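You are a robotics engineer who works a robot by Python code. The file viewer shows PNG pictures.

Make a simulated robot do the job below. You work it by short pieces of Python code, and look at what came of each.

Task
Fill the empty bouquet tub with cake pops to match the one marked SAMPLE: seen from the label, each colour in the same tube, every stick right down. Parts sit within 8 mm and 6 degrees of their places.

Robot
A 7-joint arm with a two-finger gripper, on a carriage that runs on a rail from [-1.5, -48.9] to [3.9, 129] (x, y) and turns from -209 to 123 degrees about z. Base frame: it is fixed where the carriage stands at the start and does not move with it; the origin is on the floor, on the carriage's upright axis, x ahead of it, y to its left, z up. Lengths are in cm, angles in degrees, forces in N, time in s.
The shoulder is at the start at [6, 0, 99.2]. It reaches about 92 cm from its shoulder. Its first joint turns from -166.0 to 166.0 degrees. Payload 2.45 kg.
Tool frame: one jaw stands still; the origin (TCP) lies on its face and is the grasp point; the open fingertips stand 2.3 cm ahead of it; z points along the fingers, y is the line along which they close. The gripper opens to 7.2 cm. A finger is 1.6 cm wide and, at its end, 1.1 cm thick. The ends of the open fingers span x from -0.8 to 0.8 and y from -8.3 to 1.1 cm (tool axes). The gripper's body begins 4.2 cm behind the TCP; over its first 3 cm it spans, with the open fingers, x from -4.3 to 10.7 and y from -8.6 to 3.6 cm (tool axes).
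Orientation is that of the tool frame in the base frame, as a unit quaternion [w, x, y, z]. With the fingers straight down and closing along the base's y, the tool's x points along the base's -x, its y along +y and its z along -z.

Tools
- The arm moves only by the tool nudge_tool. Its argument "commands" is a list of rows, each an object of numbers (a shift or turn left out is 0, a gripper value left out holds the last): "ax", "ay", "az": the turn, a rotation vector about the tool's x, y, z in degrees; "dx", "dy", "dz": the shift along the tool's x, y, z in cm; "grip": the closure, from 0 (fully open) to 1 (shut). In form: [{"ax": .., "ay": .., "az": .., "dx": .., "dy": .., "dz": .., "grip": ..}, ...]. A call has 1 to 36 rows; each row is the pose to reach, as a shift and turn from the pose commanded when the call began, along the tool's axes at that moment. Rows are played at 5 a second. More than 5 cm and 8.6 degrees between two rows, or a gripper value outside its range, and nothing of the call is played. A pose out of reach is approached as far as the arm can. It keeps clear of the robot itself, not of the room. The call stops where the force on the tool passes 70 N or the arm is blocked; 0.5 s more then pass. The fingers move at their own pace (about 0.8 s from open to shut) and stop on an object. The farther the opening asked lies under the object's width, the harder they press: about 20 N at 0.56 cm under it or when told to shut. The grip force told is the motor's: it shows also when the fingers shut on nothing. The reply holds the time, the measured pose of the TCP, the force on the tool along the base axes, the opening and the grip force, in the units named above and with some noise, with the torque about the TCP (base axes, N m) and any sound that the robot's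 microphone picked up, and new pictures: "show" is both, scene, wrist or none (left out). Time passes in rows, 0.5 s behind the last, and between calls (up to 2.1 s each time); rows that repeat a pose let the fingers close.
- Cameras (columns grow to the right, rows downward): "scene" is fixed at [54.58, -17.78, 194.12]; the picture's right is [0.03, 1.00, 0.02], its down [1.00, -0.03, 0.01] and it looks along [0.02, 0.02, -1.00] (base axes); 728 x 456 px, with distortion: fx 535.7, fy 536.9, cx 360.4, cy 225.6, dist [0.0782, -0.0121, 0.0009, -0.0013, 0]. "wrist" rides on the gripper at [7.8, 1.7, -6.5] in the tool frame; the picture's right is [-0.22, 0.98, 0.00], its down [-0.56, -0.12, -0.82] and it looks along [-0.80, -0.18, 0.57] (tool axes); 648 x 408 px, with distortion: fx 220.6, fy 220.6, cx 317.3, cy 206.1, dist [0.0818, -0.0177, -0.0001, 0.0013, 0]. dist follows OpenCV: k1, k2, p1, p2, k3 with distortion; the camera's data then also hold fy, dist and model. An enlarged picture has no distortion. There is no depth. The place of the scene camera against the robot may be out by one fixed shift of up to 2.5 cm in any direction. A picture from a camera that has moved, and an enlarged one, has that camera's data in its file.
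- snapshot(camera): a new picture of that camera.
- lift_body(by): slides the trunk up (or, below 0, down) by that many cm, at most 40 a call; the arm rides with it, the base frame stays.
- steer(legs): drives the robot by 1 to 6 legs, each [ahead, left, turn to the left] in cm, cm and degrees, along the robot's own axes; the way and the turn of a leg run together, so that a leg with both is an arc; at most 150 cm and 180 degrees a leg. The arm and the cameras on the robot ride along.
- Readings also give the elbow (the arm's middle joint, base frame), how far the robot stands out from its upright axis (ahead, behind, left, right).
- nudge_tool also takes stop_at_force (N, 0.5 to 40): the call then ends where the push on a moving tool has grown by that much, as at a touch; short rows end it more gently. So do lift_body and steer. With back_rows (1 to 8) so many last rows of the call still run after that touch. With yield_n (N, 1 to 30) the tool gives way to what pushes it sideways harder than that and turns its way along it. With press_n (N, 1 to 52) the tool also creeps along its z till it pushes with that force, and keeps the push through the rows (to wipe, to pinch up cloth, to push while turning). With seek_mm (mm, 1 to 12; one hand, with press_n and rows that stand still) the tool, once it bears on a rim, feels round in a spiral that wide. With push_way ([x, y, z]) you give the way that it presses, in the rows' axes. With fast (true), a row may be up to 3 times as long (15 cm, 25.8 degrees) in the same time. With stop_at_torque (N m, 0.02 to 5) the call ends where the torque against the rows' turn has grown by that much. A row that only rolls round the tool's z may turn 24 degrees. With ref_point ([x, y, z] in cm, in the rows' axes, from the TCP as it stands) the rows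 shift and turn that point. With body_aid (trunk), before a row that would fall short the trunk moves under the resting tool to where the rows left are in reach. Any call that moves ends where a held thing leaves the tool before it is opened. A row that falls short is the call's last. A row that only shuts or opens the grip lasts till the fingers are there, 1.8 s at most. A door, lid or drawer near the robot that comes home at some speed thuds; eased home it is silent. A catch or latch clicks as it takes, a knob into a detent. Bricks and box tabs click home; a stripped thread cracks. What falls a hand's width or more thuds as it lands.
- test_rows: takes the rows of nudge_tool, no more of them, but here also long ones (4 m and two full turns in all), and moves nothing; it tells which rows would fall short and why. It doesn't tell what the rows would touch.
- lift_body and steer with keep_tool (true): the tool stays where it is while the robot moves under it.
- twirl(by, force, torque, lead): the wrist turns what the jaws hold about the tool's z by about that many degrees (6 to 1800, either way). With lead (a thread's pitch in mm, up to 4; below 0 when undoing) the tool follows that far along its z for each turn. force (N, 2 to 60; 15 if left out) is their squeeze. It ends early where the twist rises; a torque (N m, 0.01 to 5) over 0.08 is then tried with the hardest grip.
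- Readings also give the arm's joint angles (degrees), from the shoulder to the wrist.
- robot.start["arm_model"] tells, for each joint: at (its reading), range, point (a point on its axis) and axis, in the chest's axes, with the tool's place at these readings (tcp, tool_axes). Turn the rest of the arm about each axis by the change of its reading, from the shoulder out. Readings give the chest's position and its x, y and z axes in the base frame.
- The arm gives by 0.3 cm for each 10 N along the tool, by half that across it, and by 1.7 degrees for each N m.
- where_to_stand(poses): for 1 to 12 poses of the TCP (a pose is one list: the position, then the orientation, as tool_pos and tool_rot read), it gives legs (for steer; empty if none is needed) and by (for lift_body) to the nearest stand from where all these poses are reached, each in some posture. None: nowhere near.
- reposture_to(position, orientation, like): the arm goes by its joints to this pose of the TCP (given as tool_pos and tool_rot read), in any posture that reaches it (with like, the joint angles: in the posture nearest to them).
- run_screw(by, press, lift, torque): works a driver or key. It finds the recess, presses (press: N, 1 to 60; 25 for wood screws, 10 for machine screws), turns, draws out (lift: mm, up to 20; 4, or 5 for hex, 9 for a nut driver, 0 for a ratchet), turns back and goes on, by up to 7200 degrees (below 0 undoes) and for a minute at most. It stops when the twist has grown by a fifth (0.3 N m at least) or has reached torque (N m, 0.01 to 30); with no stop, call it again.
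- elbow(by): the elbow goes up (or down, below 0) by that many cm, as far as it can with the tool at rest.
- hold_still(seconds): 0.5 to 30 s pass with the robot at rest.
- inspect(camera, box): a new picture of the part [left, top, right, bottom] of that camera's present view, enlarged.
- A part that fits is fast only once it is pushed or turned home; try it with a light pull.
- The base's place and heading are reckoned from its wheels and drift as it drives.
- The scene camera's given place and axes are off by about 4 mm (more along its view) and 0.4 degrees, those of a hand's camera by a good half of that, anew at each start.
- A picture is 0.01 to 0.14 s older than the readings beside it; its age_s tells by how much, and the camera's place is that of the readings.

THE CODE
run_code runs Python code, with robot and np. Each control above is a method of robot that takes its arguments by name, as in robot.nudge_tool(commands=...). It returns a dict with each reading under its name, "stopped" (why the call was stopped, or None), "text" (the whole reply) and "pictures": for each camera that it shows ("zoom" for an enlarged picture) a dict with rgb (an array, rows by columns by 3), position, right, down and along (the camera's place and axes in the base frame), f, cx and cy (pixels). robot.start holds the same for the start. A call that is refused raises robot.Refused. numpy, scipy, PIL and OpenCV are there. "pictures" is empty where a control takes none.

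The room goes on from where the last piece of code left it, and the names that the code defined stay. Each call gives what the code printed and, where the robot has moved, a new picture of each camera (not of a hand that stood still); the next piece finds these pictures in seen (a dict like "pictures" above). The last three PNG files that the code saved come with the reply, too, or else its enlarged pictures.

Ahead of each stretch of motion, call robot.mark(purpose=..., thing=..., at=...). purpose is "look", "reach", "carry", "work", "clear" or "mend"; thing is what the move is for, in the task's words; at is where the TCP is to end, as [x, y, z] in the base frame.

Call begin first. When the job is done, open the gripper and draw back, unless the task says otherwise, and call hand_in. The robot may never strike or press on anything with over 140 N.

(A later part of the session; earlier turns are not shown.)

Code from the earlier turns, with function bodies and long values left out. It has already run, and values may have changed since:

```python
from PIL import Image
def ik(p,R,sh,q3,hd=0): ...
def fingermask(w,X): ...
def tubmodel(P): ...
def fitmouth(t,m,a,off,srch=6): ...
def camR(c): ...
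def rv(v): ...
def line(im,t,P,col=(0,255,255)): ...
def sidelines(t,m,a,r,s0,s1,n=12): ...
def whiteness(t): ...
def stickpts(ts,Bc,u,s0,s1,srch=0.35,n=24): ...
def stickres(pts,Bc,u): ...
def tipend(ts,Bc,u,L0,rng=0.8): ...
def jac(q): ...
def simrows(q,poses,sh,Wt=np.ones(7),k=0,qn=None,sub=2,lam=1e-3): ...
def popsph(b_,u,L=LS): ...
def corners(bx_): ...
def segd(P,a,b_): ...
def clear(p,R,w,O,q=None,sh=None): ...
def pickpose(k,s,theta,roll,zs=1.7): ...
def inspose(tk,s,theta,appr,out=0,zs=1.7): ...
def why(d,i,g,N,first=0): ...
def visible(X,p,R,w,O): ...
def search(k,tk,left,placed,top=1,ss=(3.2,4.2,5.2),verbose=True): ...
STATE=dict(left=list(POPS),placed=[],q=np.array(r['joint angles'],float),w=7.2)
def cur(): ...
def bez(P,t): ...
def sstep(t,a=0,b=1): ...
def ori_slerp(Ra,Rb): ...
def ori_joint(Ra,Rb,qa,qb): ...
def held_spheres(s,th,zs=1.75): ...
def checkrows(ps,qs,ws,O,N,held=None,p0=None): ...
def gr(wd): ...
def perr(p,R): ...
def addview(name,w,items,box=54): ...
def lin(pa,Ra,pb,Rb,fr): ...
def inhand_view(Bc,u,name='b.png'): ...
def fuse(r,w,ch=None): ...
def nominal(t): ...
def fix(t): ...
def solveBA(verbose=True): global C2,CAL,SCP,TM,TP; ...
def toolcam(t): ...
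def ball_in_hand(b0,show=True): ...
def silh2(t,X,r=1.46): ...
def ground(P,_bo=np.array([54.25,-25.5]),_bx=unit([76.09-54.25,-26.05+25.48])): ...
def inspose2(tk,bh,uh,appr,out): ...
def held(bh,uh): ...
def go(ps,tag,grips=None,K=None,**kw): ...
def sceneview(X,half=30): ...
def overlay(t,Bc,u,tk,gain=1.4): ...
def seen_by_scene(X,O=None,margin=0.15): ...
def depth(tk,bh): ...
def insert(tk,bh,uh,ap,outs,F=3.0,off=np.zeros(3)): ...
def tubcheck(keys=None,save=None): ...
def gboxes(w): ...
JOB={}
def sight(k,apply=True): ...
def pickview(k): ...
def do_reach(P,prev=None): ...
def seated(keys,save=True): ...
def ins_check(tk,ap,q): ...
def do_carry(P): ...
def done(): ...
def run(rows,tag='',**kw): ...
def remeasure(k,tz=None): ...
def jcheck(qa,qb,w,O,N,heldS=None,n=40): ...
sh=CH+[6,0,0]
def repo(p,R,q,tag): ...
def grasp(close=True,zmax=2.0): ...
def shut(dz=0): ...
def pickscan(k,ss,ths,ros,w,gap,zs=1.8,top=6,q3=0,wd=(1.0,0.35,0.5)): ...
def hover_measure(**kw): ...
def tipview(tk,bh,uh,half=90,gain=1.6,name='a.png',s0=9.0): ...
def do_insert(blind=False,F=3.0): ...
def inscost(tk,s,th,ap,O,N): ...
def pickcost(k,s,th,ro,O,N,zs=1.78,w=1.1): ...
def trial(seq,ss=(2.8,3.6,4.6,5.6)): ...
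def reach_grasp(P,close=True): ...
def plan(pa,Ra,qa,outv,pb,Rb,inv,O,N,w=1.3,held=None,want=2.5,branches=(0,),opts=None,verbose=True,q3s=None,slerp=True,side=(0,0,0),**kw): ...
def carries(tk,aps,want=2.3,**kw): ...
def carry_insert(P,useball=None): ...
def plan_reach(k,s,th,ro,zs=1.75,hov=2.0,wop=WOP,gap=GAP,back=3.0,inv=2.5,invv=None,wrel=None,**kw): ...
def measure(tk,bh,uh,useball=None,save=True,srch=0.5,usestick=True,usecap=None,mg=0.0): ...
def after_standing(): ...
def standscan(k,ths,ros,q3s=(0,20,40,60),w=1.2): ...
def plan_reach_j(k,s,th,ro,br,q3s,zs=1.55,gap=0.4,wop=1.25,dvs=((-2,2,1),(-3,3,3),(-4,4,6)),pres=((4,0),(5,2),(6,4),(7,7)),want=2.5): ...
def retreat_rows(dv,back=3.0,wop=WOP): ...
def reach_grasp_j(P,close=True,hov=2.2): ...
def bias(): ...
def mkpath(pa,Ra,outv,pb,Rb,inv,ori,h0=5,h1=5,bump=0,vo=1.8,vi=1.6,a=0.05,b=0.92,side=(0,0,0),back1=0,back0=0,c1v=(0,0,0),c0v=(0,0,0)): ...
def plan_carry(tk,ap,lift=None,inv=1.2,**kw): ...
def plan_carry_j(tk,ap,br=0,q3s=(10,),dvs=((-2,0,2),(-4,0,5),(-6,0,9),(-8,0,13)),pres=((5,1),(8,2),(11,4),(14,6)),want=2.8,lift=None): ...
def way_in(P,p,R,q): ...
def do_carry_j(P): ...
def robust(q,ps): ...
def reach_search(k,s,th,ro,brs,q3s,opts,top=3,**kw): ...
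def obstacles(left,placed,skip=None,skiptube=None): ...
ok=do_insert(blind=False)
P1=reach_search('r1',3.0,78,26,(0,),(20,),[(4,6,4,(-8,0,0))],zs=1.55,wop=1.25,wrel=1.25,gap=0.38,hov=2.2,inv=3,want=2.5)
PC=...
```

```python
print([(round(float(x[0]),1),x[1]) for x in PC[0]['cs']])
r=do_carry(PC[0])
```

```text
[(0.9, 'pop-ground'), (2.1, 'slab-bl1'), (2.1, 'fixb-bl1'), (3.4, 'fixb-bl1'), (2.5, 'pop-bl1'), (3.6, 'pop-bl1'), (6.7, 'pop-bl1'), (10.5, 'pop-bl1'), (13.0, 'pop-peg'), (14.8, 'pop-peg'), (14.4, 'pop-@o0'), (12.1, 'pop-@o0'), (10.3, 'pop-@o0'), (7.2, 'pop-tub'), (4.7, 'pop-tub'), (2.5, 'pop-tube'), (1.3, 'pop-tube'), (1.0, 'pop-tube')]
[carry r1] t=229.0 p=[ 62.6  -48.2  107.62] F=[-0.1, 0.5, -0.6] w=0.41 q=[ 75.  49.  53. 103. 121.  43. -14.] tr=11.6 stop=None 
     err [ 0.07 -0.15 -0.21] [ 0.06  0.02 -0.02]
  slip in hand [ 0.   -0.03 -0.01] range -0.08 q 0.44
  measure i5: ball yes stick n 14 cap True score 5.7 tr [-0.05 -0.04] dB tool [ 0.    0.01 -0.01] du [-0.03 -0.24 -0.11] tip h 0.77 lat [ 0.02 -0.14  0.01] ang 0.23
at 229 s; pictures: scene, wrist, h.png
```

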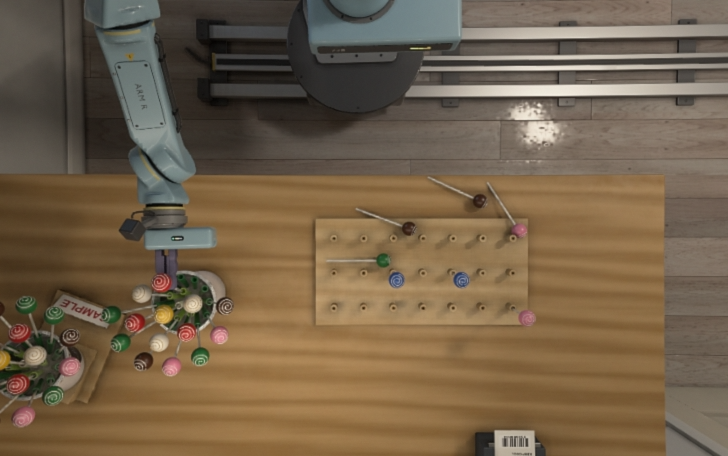

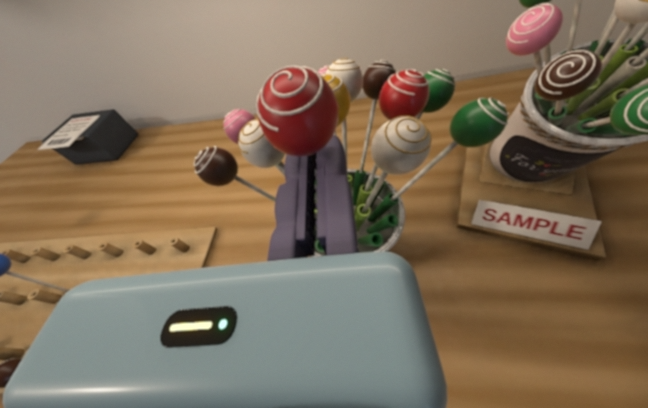

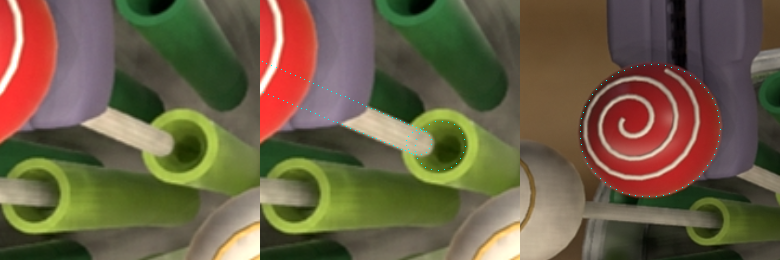

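```python
ok=do_insert(blind=False);print(ok)
if ok:
    done();Bn,u=remeasure('b1');remeasure('b2');remeasure('p1');remeasure('g3')
    trial([('b1','o7'),('b2','o11'),('p1','o8'),('ps','o10'),('g3','o9')],ss=(2.8,3.4))
    P1=reach_search('b1',2.85,78,0,(0,),(-10,15,35),[(4,5,4,(-4,0,0)),(5,8,10,(-6,0,0))],zs=1.74,wop=1.2,wrel=1.2,gap=0.33,inv=3,want=2.5);print(P1['qs'][::3].round())
Image.new('RGB',(8,8)).save('a.png')
```

```text
[insert i5] t=232.7 p=[ 63.55 -48.28 103.67] F=[-0.7, -0.8, -0.6] w=0.41 q=[ 72.  53.  50. 102. 120.  47. -18.] tr=11.6 stop=stopped in row 16: the force on the tool changed by as much as was ask 
     err [-0.12  0.01  0.48] [-0.22 -0.13  0.03]
     ball 8.38 over mouth, lat [-0.01 -0.01 -0.  ], axial force -0.5, side [-0.81 -0.78 -0.15] torque [0.01, -0.02, 0.0]
  tub shift [-0.01  0.  ] turn -0.01 n 2 spread [0. 0.]
  slip in hand [ 0.01 -0.03 -0.  ]
True
  b1: moved [-0.  0.  0.] turned 0.0 q 0.74 n 24 med 0.2
  b2: moved [ 0.   -0.01  0.  ] turned -0.1 q 0.70 n 24 med 0.1
  p1: moved [0.01 0.01 0.  ] turned 0.2 q 0.59 n 24 med 0.5
  g3: moved [-0.01 -0.01  0.  ] turned -0.0 q 0.61 n 24 med 0.3
b1->o7 cost 0.33 s 2.8 th 80 roll -5 [cam-bl2 2.8 db 2.8 gf 0.35 df 0.8 q567 [-14.  37. 115.]] appr 0 [mov-@i4 1.7 vis 0.1 q [ 87. 102.  78.  41.]]
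b2->o11 cost 0.00 s 2.8 th 80 roll 0 [cam-peg 3.3 db 3.3 gf 0.58 df 2.9 q567 [-16.  47. 133.]] appr 0 [fix-@i0 2.1 vis 0.8 q [115. 121.  85. -33.]]
p1->o8 cost 0.30 s 2.8 th 80 roll 0 [slab-peg 4.0 db 4.0 gf 0.41 df 1.5 q567 [-15.  56. 166.]] appr 0 [fix-@o7 1.8 vis -0.2 q [100. 105.  97.  11.]]
ps->o10 cost 0.01 s 2.8 th 70 roll 0 [box-peg 4.5 db 4.5 gf 8.00 df 5.0 q567 [-140.   42.  -43.]] appr 0 [mov-@o11 1.6 vis 1.9 q [116. 115.  88. -21.]]
g3->o9 cost 2.98 s 2.8 th 85 roll -20 [flange-bl1 1.2 db 1.2 gf -0.03 df 0.3 q567 [-5. 20. 88.]] appr 0 [mov-@o10 1.5 vis 0.5 q [108. 102. 117. -20.]]
   joint0/-10 (4, 5, 4, (-4, 0, 0)) rows 22 free 2.5 fix-@i5 min 0.30 fix-@i5 lim 38 dq 14 q4min 100 q [  2.  37.  13. 102. -27.  50. 118.] spread 2
   joint0/-10 (5, 8, 10, (-6, 0, 0)) rows 23 free 2.6 fix-@i5 min 0.30 fix-@i5 lim 37 dq 14 q4min 99 q [  6.  38.  18. 102. -32.  51. 121.] spread 2
   joint0/15 (4, 5, 4, (-4, 0, 0)) rows 23 free 2.5 fix-@i5 min 0.30 fix-@i5 lim 38 dq 15 q4min 98 q [  3.  37.  14. 102. -28.  50. 119.] spread 2
[(0.3, 'fix-@i5'), (0.8, 'fix-@i5'), (2.2, 'fix-@i5'), (3.1, 'fix-@i5'), (4.8, 'fix-@i5'), (6.9, 'fix-@i5'), (8.4, 'fix-@o0'), (9.1, 'slab-@i5'), (10.4, 'slab-@i5'), (11.0, 'slab-@o0'), (10.8, 'wrist-@i5'), (10.6, 'wrist-@i5'), (11.0, 'fix-peg'), (10.0, 'fix-peg'), (9.5, 'fix-peg'), (7.9, 'cam-bl1'), (5.9, 'cam-bl1'), (5.1, 'cam-bl1'), (2.3, 'cam-bl2'), (1.3, 'fix-peg'), (0.7, 'fix-peg'), (0.6, 'fix-peg')]
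[[ 74.  53.  51. 103. 119.  47. -18.]
 [ 82.  52.  56. 109. 100.  43.  -5.]
 [ 80.  47.  54. 107.  60.  45.  31.]
 [ 67.  39.  45. 104.  33.  57.  50.]
 [ 50.  33.  36. 102.  12.  63.  67.]
 [ 27.  31.  25. 100.  -8.  62.  89.]
 [  2.  34.  14. 101. -27.  56. 115.]
 [  2.  37.  13. 102. -27.  50. 118.]]
at 233 s; pictures: scene, wrist, a.png
```

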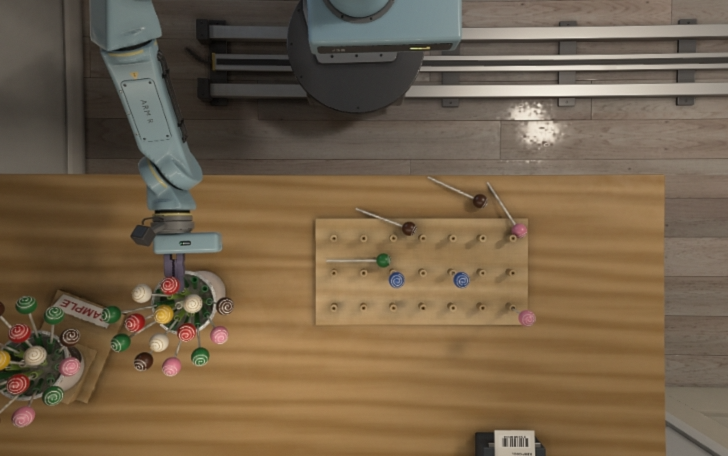

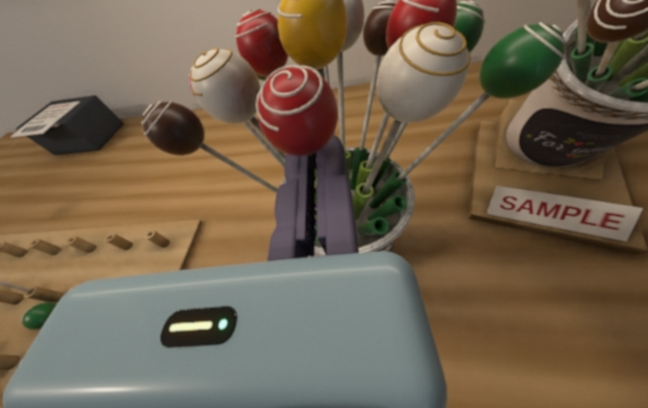

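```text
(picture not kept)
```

```python
P1=reach_search('b1',2.8,80,-3,(0,),(-10,),[(4,5,4,(-5,0,0)),(4,6,4,(-8,0,0))],zs=1.74,wop=1.15,wrel=1.15,gap=0.3,hov=2.7,inv=2.5,want=2.5)
assert P1['cl']>2.3 and P1['lm']>8
if reach_grasp(P1):
    bias();PC=carries('o7',(-12,0),branches=(0,),q3s=(-10,15),want=2.6,lift=np.array([-.3,0,3.]),opts=[(4,1.2,4,(-2,0,0),dict(back1=10,b=.88,c0v=(-3,0,1))),(6,1.5,8,(-2,0,0),dict(back1=16,b=.85,c0v=(-4,0,2))),(9,1.5,12,(-4,0,0),dict(back1=22,b=.82,c0v=(-4,0,2)))])
```

```text
joint0/-10 (4, 5, 4, (-5, 0, 0)) rows 22 free 2.5 fix-@i5 min 0.27 fix-@i5 lim 37 dq 14 q4min 103 q [  2.  35.  12. 105. -25.  45. 120.] spread 2
   joint0/-10 (4, 6, 4, (-8, 0, 0)) rows 22 free 2.6 fix-@i5 min 0.27 fix-@i5 lim 37 dq 14 q4min 103 q [  3.  35.  14. 105. -26.  45. 121.] spread 2
[(0.3, 'fix-@i5'), (0.7, 'fix-@i5'), (2.1, 'fix-@i5'), (3.1, 'fix-@i5'), (4.6, 'fix-@i5'), (6.6, 'fix-@i5'), (8.6, 'fix-@o0'), (9.3, 'slab-@i5'), (10.4, 'slab-@i5'), (11.7, 'slab-@o0'), (12.0, 'slab-@o0'), (11.7, 'wrist-@i5'), (11.8, 'fix-peg'), (10.6, 'fix-peg'), (9.9, 'fix-peg'), (9.1, 'fix-peg'), (7.2, 'cam-bl1'), (6.0, 'cam-bl1'), (3.6, 'cam-bl2'), (2.0, 'fix-peg'), (1.2, 'fix-peg'), (1.0, 'fix-peg')]
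[reach b1] t=238.1 p=[56.1  -8.83 90.37] F=[0.4, 0.1, -0.1] w=1.21 q=[  2.  35.  13. 105. -25.  46. 119.] tr=11.6 stop=None 
     err [0.02 0.19 0.11] [ 0.23  0.24 -0.15]
  sight b1: expected [ 2.64 -0.46  4.02] off [0.01 0.05 0.01] size-range -0.10 q 0.51
  seated i5: off [-0.24  0.19 -0.09] |0.32| scale 1.018 q 0.64
  tub shift [-0.01  0.  ] turn -0.01 n 2 spread [0. 0.]
[down b1] t=239.8 p=[56.11 -9.13 87.71] F=[0.5, -0.2, -0.3] w=1.21 q=[  1.  37.  12. 106. -24.  41. 121.] tr=11.6 stop=None 
     err [-0.05 -0.09  0.14] [ 0.25 -0.17  0.11]
  sight b1: expected [ 2.79 -0.44  1.31] off [0.1  0.06 0.07] size-range -0.07 q 0.41
  stick crosses the fingers at [ 0.   -0.39  1.87] dir [ 0.99  0.   -0.17]
[close b1] t=240.5 p=[55.87 -9.05 87.62] F=[-0.2, 0.5, 0.4] w=0.39 q=[  1.  37.  11. 107. -24.  40. 121.] tr=11.6 stop=None 
     err [ 0.02 -0.   -0.04] [ 0.2  -0.1   0.05]
  in hand: expected [ 2.87 -0.13  1.36] seen [ 2.89 -0.12  1.28] q 0.43 -> [ 2.85 -0.13  1.36] theta 80.2
   joint0/-10 (4, 1.2, 4, (-2, 0, 0), {'back1': 10, 'b': 0.88, 'c0v': (-3, 0, 1)}) rows 23 free 2.7 pop-tub min 0.41 pop-ground lim 40 dq 13 q4min 93 q [ 64.  46.  29.  93. 118.  49.  31.]
    ap -12 in 2.1 mov-@i4, out 1.8 mov-@i4, lim 42 vis 0.1
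   joint0/15 (4, 1.2, 4, (-2, 0, 0), {'back1': 10, 'b': 0.88, 'c0v': (-3, 0, 1)}) rows 22 free 2.8 pop-tub min 0.42 pop-ground lim 40 dq 12 q4min 87 q [71. 53. 40. 88. 97. 52. 36.]
    ap 0 in 2.0 mov-@i4, out 1.8 mov-@i4, lim 52 vis 0.1
at 241 s; pictures: scene, wrist, b.png, a.png
```

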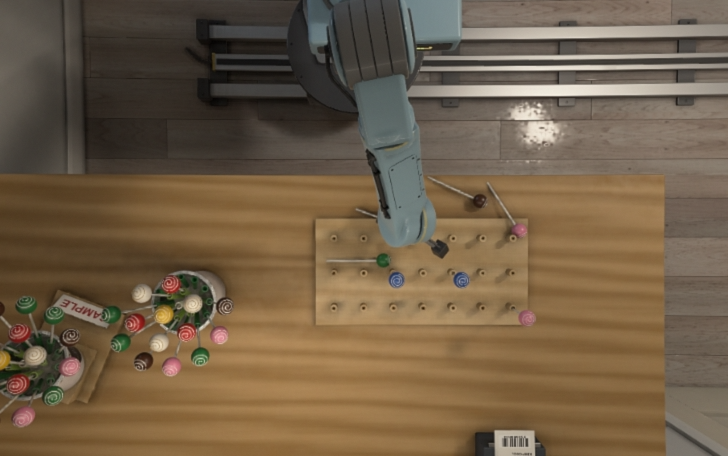

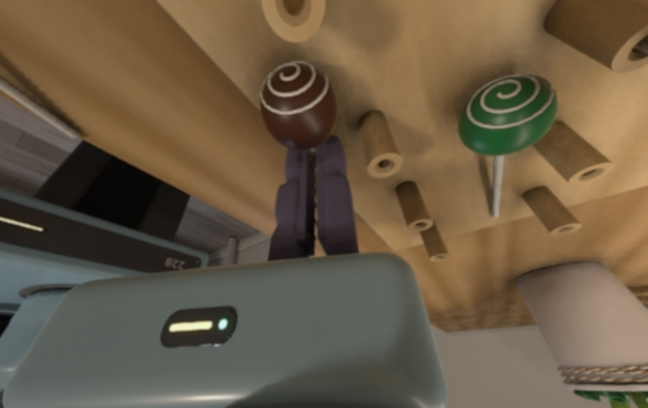

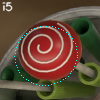

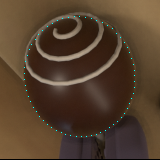

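```python
r=do_carry(PC[-12])
```

```text
[carry b1] t=245.6 p=[ 62.68 -57.44 105.67] F=[-0.1, 0.4, -0.5] w=0.39 q=[ 64.  46.  30.  93. 118.  49.  32.] tr=11.6 stop=None 
     err [ 0.24 -0.06 -0.04] [-0.04 -0.    0.18]
  slip in hand [0. 0. 0.] range -0.20 q 0.48
  measure o7: ball yes stick n 13 cap True score 5.5 tr [ 0.04 -0.01] dB tool [ 0.02 -0.    0.07] du [ 0.01 -0.07  0.07] tip h 0.86 lat [ 0.18 -0.07  0.01] ang 0.14
at 246 s; pictures: scene, wrist, h.png
```

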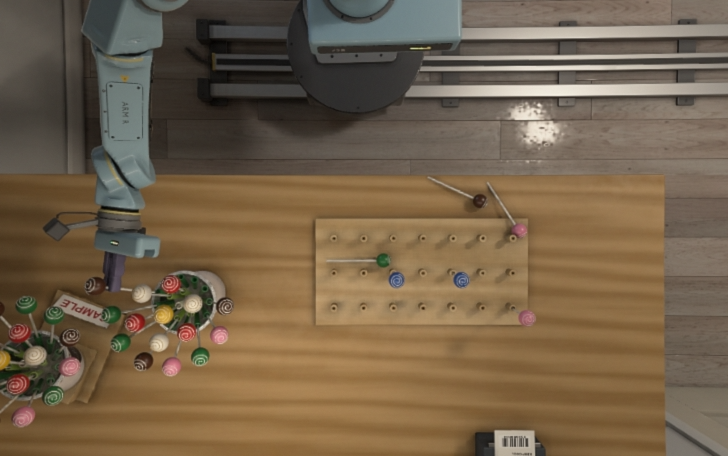

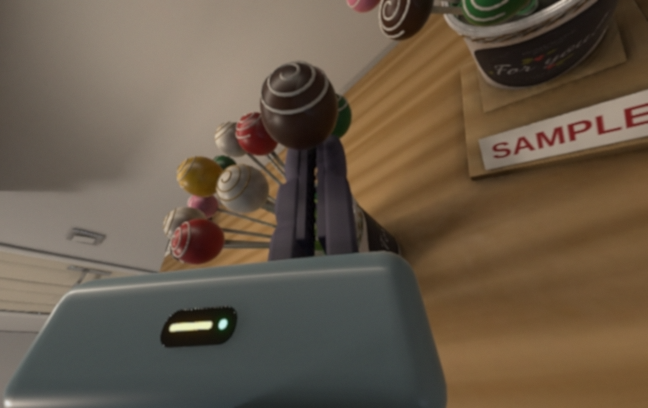

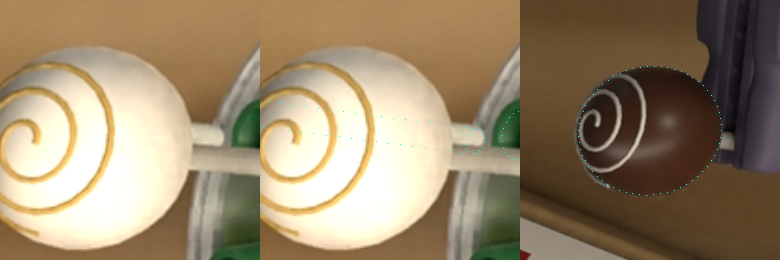

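```python
ok=do_insert(blind=True);print(ok)
if ok:
    done()
    for prm in ((2.85,80,0),(2.85,84,-4),(2.85,80,5),(2.85,86,5)):
        print(prm,[ik(*pickpose('p1',*prm),sh,q3)[0][4:].round() for q3 in (-20,0,20)])
    P1=reach_search('p1',2.85,82,3,(0,),(-30,-10),[(4,5,6,(-4,0,0),dict(back0=5)),(5,8,12,(-4,0,0),dict(back0=6)),(5,8,12,(4,0,0),dict(back0=6))],zs=1.74,wop=1.25,wrel=1.25,gap=0.35,hov=2.2,inv=2.5,want=2.5);print(P1['qs'][::3].round())
Image.new('RGB',(8,8)).save('a.png')
```

```text
[insert o7] t=249.9 p=[ 63.34 -55.38 102.02] F=[-0.2, -1.0, 0.8] w=0.39 q=[ 62.  48.  28.  96. 121.  54.  24.] tr=11.6 stop=stopped in row 19: the force on the tool changed by as much as was ask 
     err [-0.15 -0.13  0.46] [-0.19  0.01  0.21]
     ball 8.37 over mouth, lat [-0.03  0.1   0.04], axial force 1.2, side [ 0.08 -0.48 -0.22] torque [-0.08, -0.03, -0.05]
  tub shift [-0.01  0.01] turn -0.02 n 2 spread [0. 0.]
  slip in hand [-0.03 -0.01 -0.02]
True
(2.85, 80, 0) [array([  4.,  58., 151.]), array([-15.,  56., 166.]), array([ -35.,   58., -180.])]
(2.85, 84, -4) [array([  2.,  50., 158.]), array([-19.,  49., 175.]), array([ -40.,   53., -171.])]
(2.85, 80, 5) [array([  9.,  60., 144.]), array([ -8.,  56., 159.]), array([-28.,  57., 174.])]
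(2.85, 86, 5) [array([ 16.,  50., 144.]), array([ -4.,  46., 161.]), array([-26.,  46., 178.])]
   joint0/-30 (4, 5, 6, (-4, 0, 0), {'back0': 5}) rows 25 free 3.8 fix-@o7 min 0.22 fix-@o7 lim 4 dq 14 q4min 87 q [-24.  43.   8.  88. -18.  56. 168.] spread 2
   joint0/-10 (4, 5, 6, (-4, 0, 0), {'back0': 5}) rows 26 free 3.7 fix-@o7 min 0.21 fix-@o7 lim 4 dq 14 q4min 87 q [-24.  43.   9.  88. -19.  56. 168.] spread 2
   joint0/-30 (5, 8, 12, (4, 0, 0), {'back0': 6}) rows 26 free 4.0 fix-@o7 min 0.21 fix-@o7 lim 2 dq 14 q4min 87 q [-22.  44.  11.  88. -21.  56. 170.] spread 2
[(0.2, 'fix-@o7'), (1.0, 'fix-@o7'), (3.1, 'fix-@o7'), (4.6, 'fix-@o7'), (5.6, 'mov-@i5'), (6.1, 'mov-@i5'), (7.0, 'fix-@i5'), (8.1, 'fix-@i5'), (6.6, 'cam-@i5'), (4.9, 'cam-@i5'), (6.4, 'cam-@i5'), (7.8, 'cam-@o0'), (10.2, 'cam-@o0'), (12.2, 'fix-peg'), (11.7, 'fix-peg'), (8.4, 'cam-bl1'), (6.8, 'cam-bl1'), (7.2, 'cam-bl2'), (4.6, 'cam-bl2'), (5.2, 'cam-bl2'), (5.8, 'fix-peg'), (4.2, 'mov-p1'), (2.0, 'fix-p1'), (1.2, 'fix-p1'), (1.0, 'fix-p1')]
[[ 63.  48.  28.  97. 120.  55.  23.]
 [ 71.  45.  31. 103. 101.  57.  34.]
 [ 72.  42.  31. 102.  65.  62.  60.]
 [ 65.  36.  29. 103.  41.  69.  76.]
 [ 49.  29.  26. 107.  25.  67.  93.]
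 [ 25.  26.  23. 108.  12.  60. 118.]
 [ -2.  30.  16. 100.  -6.  57. 147.]
 [-23.  40.   8.  87. -19.  60. 165.]
 [-24.  43.   8.  88. -18.  56. 168.]]
at 250 s; pictures: scene, wrist, a.png
```

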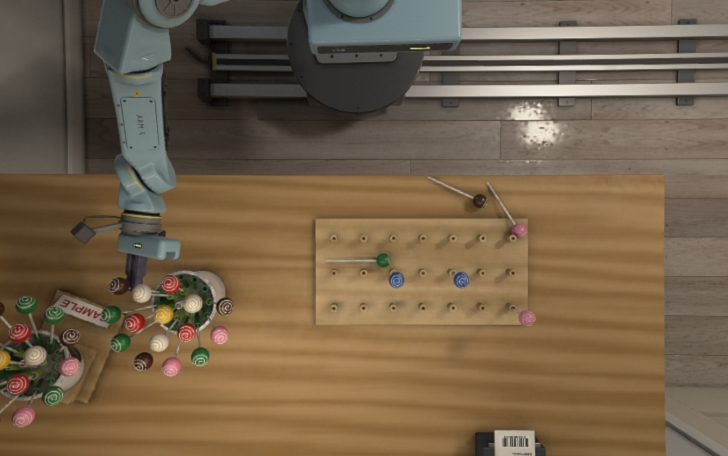

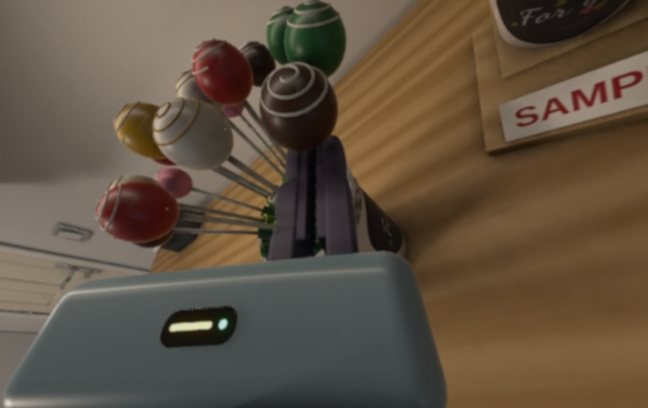

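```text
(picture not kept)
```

```python
pickscan('p1',(2.7,3.4,4.2,4.8),(76,80),(9,12),1.25,0.35,zs=1.74,q3=8,wd=(2.0,.4,.8),top=10)
O2,N2=obstacles(STATE['left'],STATE['placed'],None,'o8')
for s_ in (2.7,4.2,4.8): print(s_,[(ap,)+(lambda c:(c[2],round(float(c[1]),1),round(float(c[3]),1),c[4][4:].round()) if c else ())(inscost('o8',s_,78,ap,O2,N2)) for ap in (-15,0,10)])
```

```text
p1 s 2.7 th 80 ro 9: body 3.63 (slab-peg 3.6) ground 0.20 finger 1.26 q [ 86. -11.  57. 160.] [-161.  -57.   10.]
p1 s 2.7 th 76 ro 9: body 3.33 (cam-peg 3.3) ground 0.14 finger 1.11 q [ 82. -14.  64. 158.] [-159.  -64.   13.]
p1 s 2.7 th 80 ro 12: body 3.53 (slab-peg 3.5) ground 0.14 finger 1.23 q [ 86.  -7.  57. 155.] [-157.  -57.    6.]
p1 s 2.7 th 76 ro 12: body 3.06 (cam-peg 3.1) ground 0.08 finger 1.08 q [ 82. -11.  64. 154.] [-156.  -64.    9.]
p1 s 3.4 th 80 ro 9: body 3.66 (slab-peg 3.7) ground 0.08 finger 1.93 q [ 88. -10.  55. 160.] [-161.  -55.    9.]
p1 s 3.4 th 76 ro 9: body 3.18 (cam-peg 3.2) ground 0.03 finger 1.78 q [ 84. -13.  62. 158.] [-160.  -62.   12.]
p1 s 3.4 th 80 ro 12: body 3.48 (slab-peg 3.5) ground 0.02 finger 1.90 q [ 88.  -7.  56. 155.] [-157.  -56.    5.]
p1 s 4.8 th 76 ro 12: body 2.61 (cam-peg 2.6) ground -0.02 finger 2.67 q [ 88.  -9.  60. 155.] [-157.  -60.    7.]
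p1 s 3.4 th 76 ro 12: body 2.91 (cam-peg 2.9) ground -0.03 finger 1.76 q [ 84. -10.  63. 154.] [-156.  -63.    8.]
p1 s 4.8 th 76 ro 9: body 2.88 (cam-peg 2.9) ground -0.03 finger 2.70 q [ 88. -12.  60. 159.] [-160.  -60.   11.]
2.7 [(-15, 'fix-@o7 2.0', 2.4, -0.2, array([125.,  83.,  15.])), (0, 'fix-@o7 1.8', 2.2, -0.2, array([105.,  94.,  13.])), (10, 'fix-@o7 1.7', 2.1, -0.2, array([ 92., 102.,  12.]))]
4.2 [(-15, 'fix-@o7 2.0', 2.4, -0.2, array([126.,  84.,  13.])), (0, 'fix-@o7 1.8', 2.2, -0.2, array([105.,  95.,  12.])), (10, 'fix-@o7 1.7', 2.1, -0.2, array([ 93., 102.,  11.]))]
4.8 [(-15, 'fix-@o7 2.0', 2.4, -0.2, array([126.,  84.,  12.])), (0, 'fix-@o7 1.8', 2.2, -0.2, array([105.,  95.,  11.])), (10, 'fix-@o7 1.7', 2.1, -0.2, array([ 93., 103.,  10.]))]
at 250 s; pictures: none, as the robot has not moved
```

```python
P1=reach_search('p1',2.7,80,6,(0,),(-30,),[(4,5,6,(-5,0,0),dict(back0=5)),(4,5,4,(-8,0,0),dict(back0=5))],zs=1.78,wop=1.25,wrel=1.25,gap=0.35,hov=2.2,inv=2.5,want=2.5)
assert P1['cl']>2.4 and P1['lm']>6
if reach_grasp(P1):
    bias();PC=carries('o8',(-12,0),branches=(0,),q3s=(-10,15),want=2.6,lift=np.array([-.5,-.1,3.]),opts=[(4,1.2,4,(-2,0,0),dict(back1=8,b=.9,c0v=(-4,0,1))),(6,1.5,8,(-2,0,0),dict(back1=12,b=.88,c0v=(-5,0,2))),(9,1.5,12,(-4,0,0),dict(back1=18,b=.85,c0v=(-5,0,2)))])
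```

```text
joint0/-30 (4, 5, 4, (-8, 0, 0), {'back0': 5}) rows 25 free 3.7 cam-bl2 min 0.22 fix-@o7 lim 9 dq 14 q4min 85 q [-22.  45.   9.  85. -17.  60. 163.] spread 2
   joint0/-30 (4, 5, 6, (-5, 0, 0), {'back0': 5}) rows 25 free 3.9 fix-@o7 min 0.22 fix-@o7 lim 9 dq 14 q4min 85 q [-22.  45.  10.  85. -17.  60. 163.] spread 2
[(0.2, 'fix-@o7'), (1.0, 'fix-@o7'), (3.1, 'fix-@o7'), (4.7, 'fix-@o7'), (5.8, 'mov-@i5'), (6.5, 'mov-@i5'), (7.6, 'fix-tub'), (8.6, 'fix-tub'), (7.1, 'cam-@i5'), (5.6, 'cam-@i5'), (6.9, 'cam-@i5'), (8.4, 'cam-@o0'), (10.5, 'cam-@o0'), (12.0, 'fix-peg'), (11.4, 'fix-peg'), (7.9, 'cam-bl1'), (6.1, 'cam-bl1'), (6.7, 'cam-bl2'), (3.8, 'cam-bl2'), (4.6, 'cam-bl2'), (5.5, 'fix-peg'), (4.1, 'fix-peg'), (1.9, 'fix-p1'), (1.0, 'fix-p1'), (0.8, 'fix-p1')]
[reach p1] t=256.1 p=[56.5  14.06 89.79] F=[1.2, 0.4, 0.3] w=1.29 q=[-25.  45.   4.  84. -12.  60. 159.] tr=11.6 stop=None 
     err [0.31 0.13 0.06] [ 0.1   0.09 -0.11]
  sight p1: expected [ 2.46 -0.57  3.55] off [-0.09  0.02 -0.04] size-range -0.24 q 0.53
  seated o7: off [-0.25 -0.16  0.04] |0.30| scale 0.999 q 0.71
  tub shift [-0.01  0.01] turn -0.01 n 2 spread [0. 0.]
[down p1] t=257.5 p=[56.13 14.17 87.69] F=[0.5, -0.7, 0.1] w=1.29 q=[-28.  46.   1.  86.  -8.  57. 158.] tr=11.6 stop=None 
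     err [ 0.09 -0.    0.12] [ 0.08  0.11 -0.04]
  sight p1: expected [ 2.63 -0.49  1.38] off [0.01 0.04 0.02] size-range -0.23 q 0.55
  stick crosses the fingers at [ 0.   -0.46  1.86] dir [ 0.98 -0.   -0.17]
[close p1] t=258.2 p=[56.04 14.41 87.73] F=[-0.3, 0.5, -0.4] w=0.4 q=[-28.  46.   1.  86.  -8.  57. 158.] tr=11.6 stop=None 
     err [ 0.14 -0.05  0.1 ] [ 0.09  0.04 -0.04]
  in hand: expected [ 2.61 -0.13  1.41] seen [ 2.75 -0.08  1.21] q 0.56 -> [ 2.63 -0.13  1.4 ] theta 80.0
   joint0/-10 (4, 1.2, 4, (-2, 0, 0), {'back1': 8, 'b': 0.9, 'c0v': (-4, 0, 1)}) rows 25 free 2.6 cam-bl2 min 0.03 pop-peg lim 14 dq 11 q4min 86 q [ 57.  42.  18. 106. 121.  80.   6.]
    ap -12 in 2.1 fix-@o7, out 2.2 fix-@o7, lim 36 vis -0.2
   joint0/15 (6, 1.5, 8, (-2, 0, 0), {'back1': 12, 'b': 0.88, 'c0v': (-5, 0, 2)}) rows 25 free 3.8 pop-tub min 0.03 pop-peg lim 14 dq 12 q4min 86 q [ 60.  46.  18. 100. 104.  86.   8.]
    ap 0 in 2.0 fix-@o7, out 2.0 fix-@o7, lim 43 vis -0.2
at 258 s; pictures: scene, wrist, b.png, a.png
```

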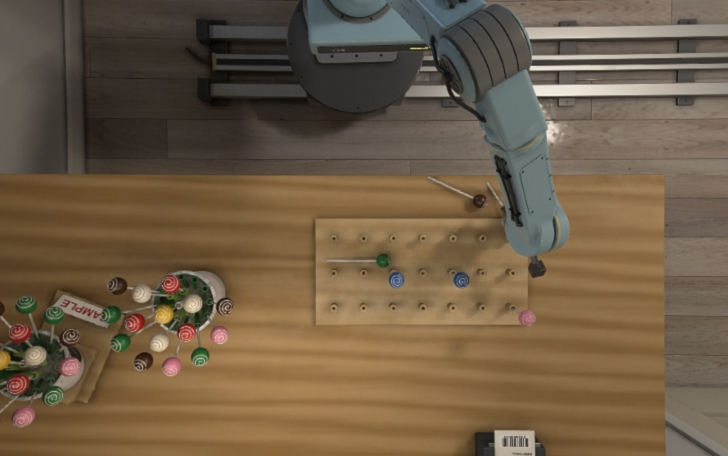

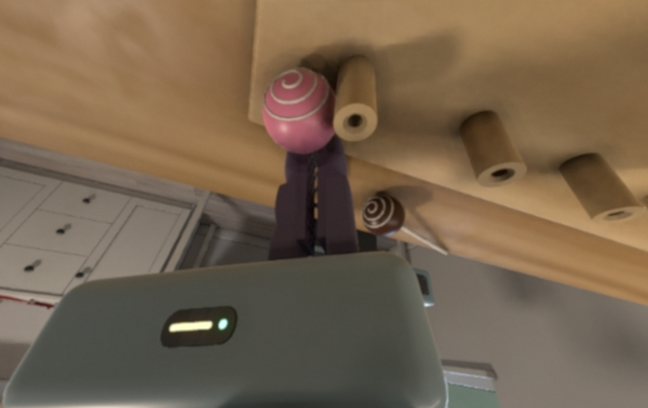

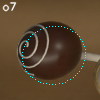

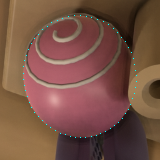

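```python
P=plan_carry('o8',-5,want=2.8,verbose=1,branches=(0,),q3s=(15,),lift=np.array([-.5,.4,3.]),opts=[(6,1.5,8,(-2,0,0),dict(back1=12,b=.88,c0v=(-5,0,2))),(8,1.5,10,(-4,0,0),dict(back1=14,b=.88,c0v=(-6,0,2)))])
print([(round(float(x[0]),1),x[1]) for x in P['cs']]);assert P['cl']>2.6 and P['lm']>8
r=do_carry(P)
```

```text
joint0/15 (8, 1.5, 10, (-4, 0, 0), {'back1': 14, 'b': 0.88, 'c0v': (-6, 0, 2)}) rows 26 free 4.0 pop-tub min 0.09 pop-peg lim 14 dq 12 q4min 85 q [ 53.  44.  10. 103. 111.  88.  10.]
    ap -5 in 2.0 fix-@o7, out 2.1 fix-@o7, lim 40 vis -0.2
[(0.1, 'pop-peg'), (0.6, 'pop-peg'), (2.8, 'pop-peg'), (6.0, 'pop-peg'), (8.8, 'pop-peg'), (8.5, 'cam-bl2'), (8.2, 'cam-bl2'), (10.5, 'cam-bl2'), (12.1, 'cam-bl1'), (13.6, 'cam-bl1'), (16.2, 'pop-bl1'), (17.2, 'pop-ground'), (17.1, 'pop-ground'), (17.0, 'pop-ground'), (15.8, 'cam-@i5'), (14.9, 'cam-@i5'), (15.1, 'cam-@i5'), (13.2, 'pop-@i5'), (11.3, 'pop-@i5'), (9.7, 'fix-@i5'), (8.1, 'pop-@i5'), (5.8, 'pop-tub'), (4.0, 'pop-tub'), (2.4, 'pop-tub'), (1.3, 'pop-tub'), (1.0, 'pop-tube')]
[carry p1] t=263.8 p=[ 58.34 -54.27 105.36] F=[0.8, 0.4, -0.5] w=0.4 q=[ 53.  44.   8. 104. 111.  89.  10.] tr=11.6 stop=None 
     err [-0.39 -0.11 -0.08] [-0.   -0.11 -0.08]
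  slip in hand [-0.    0.01  0.  ] range 0.03 q 0.49
  measure o8: ball yes stick n 32 cap False score 5.7 tr [-0.06  0.  ] dB tool [ 0.05  0.04 -0.07] du [-0.04 -0.08 -0.2 ] tip h 1.04 lat [-0.21 -0.1  -0.14] ang 0.29
at 264 s; pictures: scene, wrist, h.png
```

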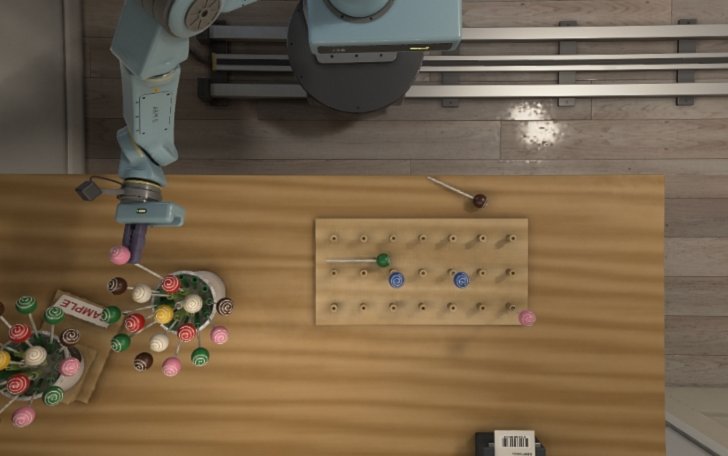

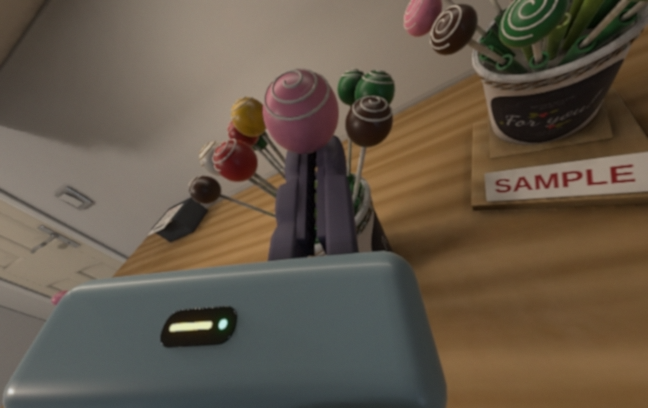

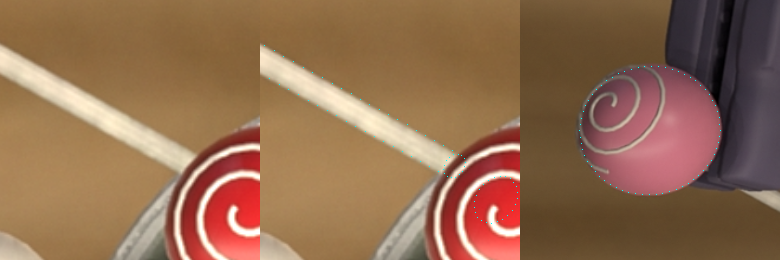

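```python
ok=do_insert(blind=True);print(ok)
if ok:
    done();remeasure('b2')
    P1=reach_search('b2',2.85,77,0,(0,),(-15,5),[(4,5,6,(-4,0,0),dict(back0=3)),(5,8,10,(-6,0,0),dict(back0=4))],zs=1.72,wop=1.25,wrel=1.25,gap=0.35,hov=2.2,inv=2.5,want=2.8);print(P1['qs'][::3].round())
Image.new('RGB',(8,8)).save('a.png')
```

```text
[insert o8] t=267.9 p=[ 60.63 -53.02 101.9 ] F=[0.4, 0.0, 0.5] w=0.4 q=[ 50.  48.   9. 102. 113.  91.   5.] tr=11.6 stop=stopped in row 18: the force on the tool changed by as much as was ask 
     err [-0.2  -0.17  0.62] [-0.25 -0.29 -0.2 ]
     ball 8.55 over mouth, lat [0.07 0.01 0.04], axial force 0.3, side [0.51 0.07 0.27] torque [-0.06, -0.01, -0.02]
  tub shift [-0.01  0.01] turn -0.01 n 2 spread [0. 0.]
  slip in hand [0.04 0.   0.02]
True
  b2: moved [ 0.   -0.01  0.  ] turned -0.1 q 0.69 n 24 med 0.1
   joint0/-15 (4, 5, 6, (-4, 0, 0), {'back0': 3}) rows 27 free 3.2 fix-@o8 min 0.12 fix-@o8 lim 39 dq 10 q4min 95 q [-29.  37.  -4. 101. -16.  54. 130.] spread 3
   joint0/-15 (5, 8, 10, (-6, 0, 0), {'back0': 4}) rows 28 free 3.1 fix-@o8 min 0.12 fix-@o8 lim 38 dq 10 q4min 98 q [-26.  37.   0. 101. -20.  54. 133.] spread 3
   joint0/5 (4, 5, 6, (-4, 0, 0), {'back0': 3}) rows 29 free 3.1 fix-@o8 min 0.12 fix-@o8 lim 39 dq 9 q4min 92 q [-28.  37.  -2. 101. -18.  54. 131.] spread 3
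[(0.1, 'fix-@o8'), (0.6, 'fix-@o8'), (2.4, 'fix-@o8'), (3.2, 'fix-@o8'), (4.0, 'fix-@o8'), (4.9, 'fix-@o8'), (6.1, 'fix-@o8'), (7.5, 'cam-@o8'), (6.3, 'cam-@o8'), (5.6, 'cam-@o8'), (6.0, 'cam-@o8'), (5.3, 'cam-@i5'), (6.3, 'cam-@i5'), (7.9, 'cam-@i5'), (9.0, 'wrist-@i5'), (9.3, 'wrist-@i5'), (11.5, 'wrist-@i5'), (10.9, 'cam-bl1'), (7.8, 'cam-bl1'), (7.9, 'cam-bl1'), (6.7, 'cam-bl2'), (6.7, 'cam-bl2'), (7.3, 'mov-b2'), (4.1, 'mov-b2'), (1.8, 'fix-b2'), (1.0, 'fix-b2'), (0.8, 'fix-b2')]
[[ 51.  48.   9. 103. 111.  92.   5.]
 [ 56.  46.   8. 107.  94.  96.   9.]
 [ 58.  45.   6. 101.  67.  97.  27.]
 [ 54.  43.   5.  96.  43. 100.  40.]
 [ 46.  38.   3.  96.  24. 101.  51.]
 [ 31.  32.   1. 100.  11.  93.  64.]
 [  9.  26.  -0. 104.   1.  79.  86.]
 [-16.  28.  -2. 103. -11.  66. 114.]
 [-29.  36.  -4. 101. -17.  57. 129.]]
at 268 s; pictures: scene, wrist, a.png
```

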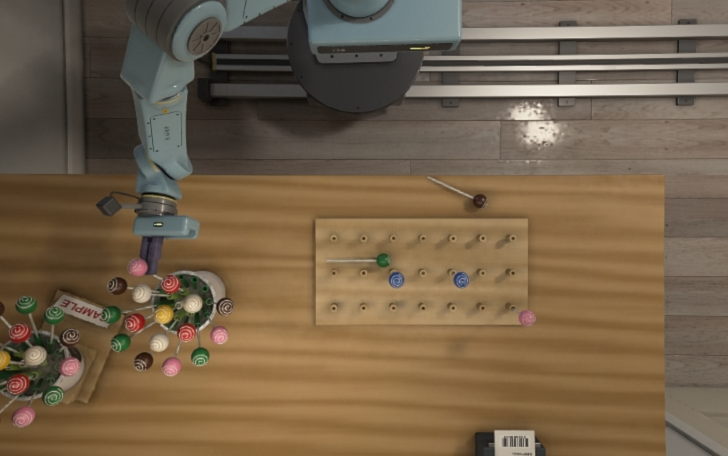

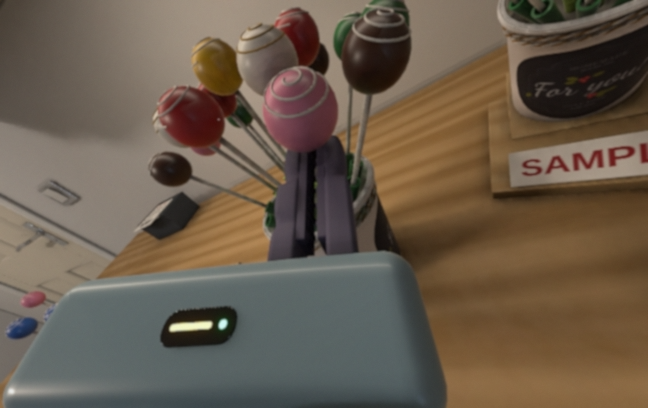

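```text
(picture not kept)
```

```python
if reach_grasp(P1):
    bias();PC=carries('o11',(-8,4),branches=(0,),q3s=(-10,15),want=2.6,lift=np.array([-.2,0,3.]),opts=[(4,1.2,4,(-2,0,0),dict(back1=8,b=.9,c0v=(-3,0,1))),(6,1.5,8,(-2,0,0),dict(back1=12,b=.88,c0v=(-4,0,2))),(9,1.5,12,(-4,0,0),dict(back1=18,b=.85,c0v=(-5,0,2)))])
```

```text
[reach b2] t=274.2 p=[50.95  6.27 89.44] F=[0.2, -0.4, -0.1] w=1.27 q=[-29.  37.  -4. 102. -17.  55. 130.] tr=11.6 stop=None 
     err [-0.16  0.18  0.33] [0.29 0.27 0.  ]
  sight b2: expected [ 2.74 -0.4   3.49] off [0.07 0.13 0.05] size-range -0.01 q 0.55
  seated o8: off [-0.36  0.05 -0.05] |0.36| scale 1.026 q 0.70
  tub shift [-0.    0.01] turn -0.02 n 2 spread [0. 0.]
[down b2] t=275.6 p=[50.98  5.95 86.98] F=[-0.3, -0.1, -0.4] w=1.27 q=[-29.  39.  -4. 102. -15.  51. 131.] tr=11.6 stop=None 
     err [0.05 0.06 0.05] [0.34 0.28 0.03]
  sight b2: expected [ 2.75 -0.48  1.11] off [-0.01  0.06  0.01] size-range -0.09 q 0.41
  stick crosses the fingers at [ 0.   -0.43  1.75] dir [ 0.97 -0.   -0.22]
[close b2] t=276.3 p=[50.81  6.09 86.91] F=[-0.4, 0.7, 0.3] w=0.38 q=[-29.  39.  -4. 103. -15.  51. 131.] tr=11.6 stop=None 
     err [ 0.14  0.03 -0.04] [ 0.2   0.2  -0.09]
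  in hand: expected [ 2.71 -0.13  1.11] seen [ 2.75 -0.1   1.05] q 0.36 -> [ 2.7  -0.11  1.12] theta 77.1
   joint0/-10 (4, 1.2, 4, (-2, 0, 0), {'back1': 8, 'b': 0.9, 'c0v': (-3, 0, 1)}) rows 26 free 3.7 pop-tub min 0.39 pop-ground lim 24 dq 9 q4min 102 q [ 40.  35.  12. 117. 134.  80. -42.]
    ap -8 in 2.0 mov-@o0, out 2.2 mov-@o0, lim 27 vis 1.1
   joint0/15 (4, 1.2, 4, (-2, 0, 0), {'back1': 8, 'b': 0.9, 'c0v': (-3, 0, 1)}) rows 24 free 3.7 pop-tub min 0.39 pop-ground lim 30 dq 10 q4min 102 q [ 47.  35.  17. 114. 120.  71. -33.]
    ap 4 in 2.1 fix-@i0, out 2.3 fix-@i0, lim 32 vis 0.9
at 276 s; pictures: scene, wrist, b.png, a.png
```

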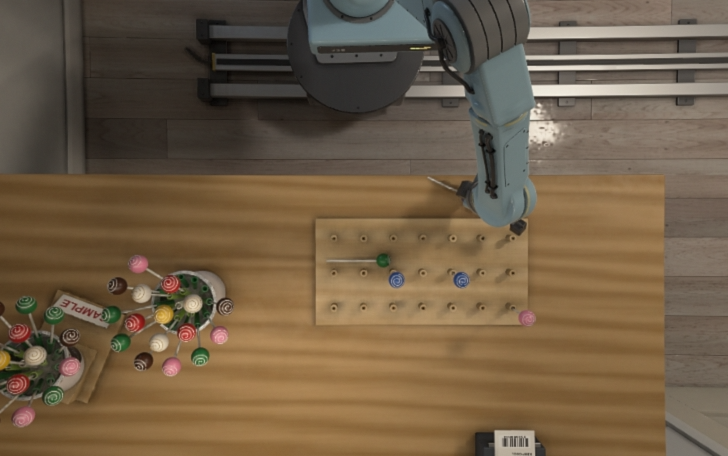

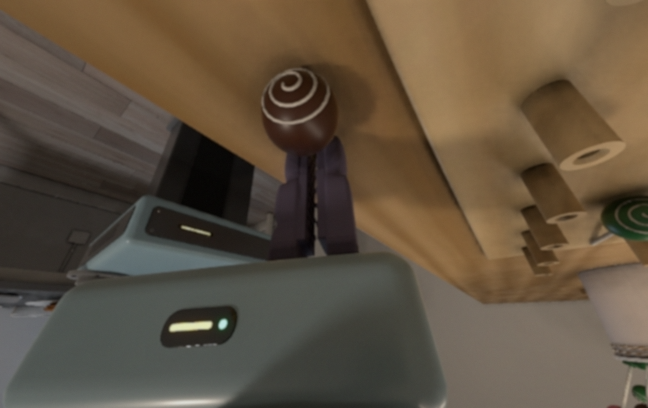

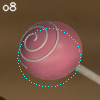

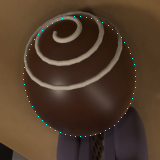

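```python
r=do_carry(PC[4])
```

```text
[carry b2] t=281.6 p=[ 62.09 -41.02 106.02] F=[-0.3, 0.4, -0.1] w=0.38 q=[ 46.  35.  16. 113. 120.  71. -32.] tr=11.6 stop=None 
     err [ 0.19 -0.09  0.18] [-0.08  0.11  0.01]
  slip in hand [ 0.03 -0.01  0.02] range -0.04 q 0.49
  measure o11: ball yes stick n 25 cap True score 3.7 tr [-0.09 -0.01] dB tool [-0.    0.02  0.06] du [ 0.07 -0.2   0.29] tip h 0.92 lat [ 0.11 -0.13  0.1 ] ang 0.42
at 282 s; pictures: scene, wrist, h.png
```

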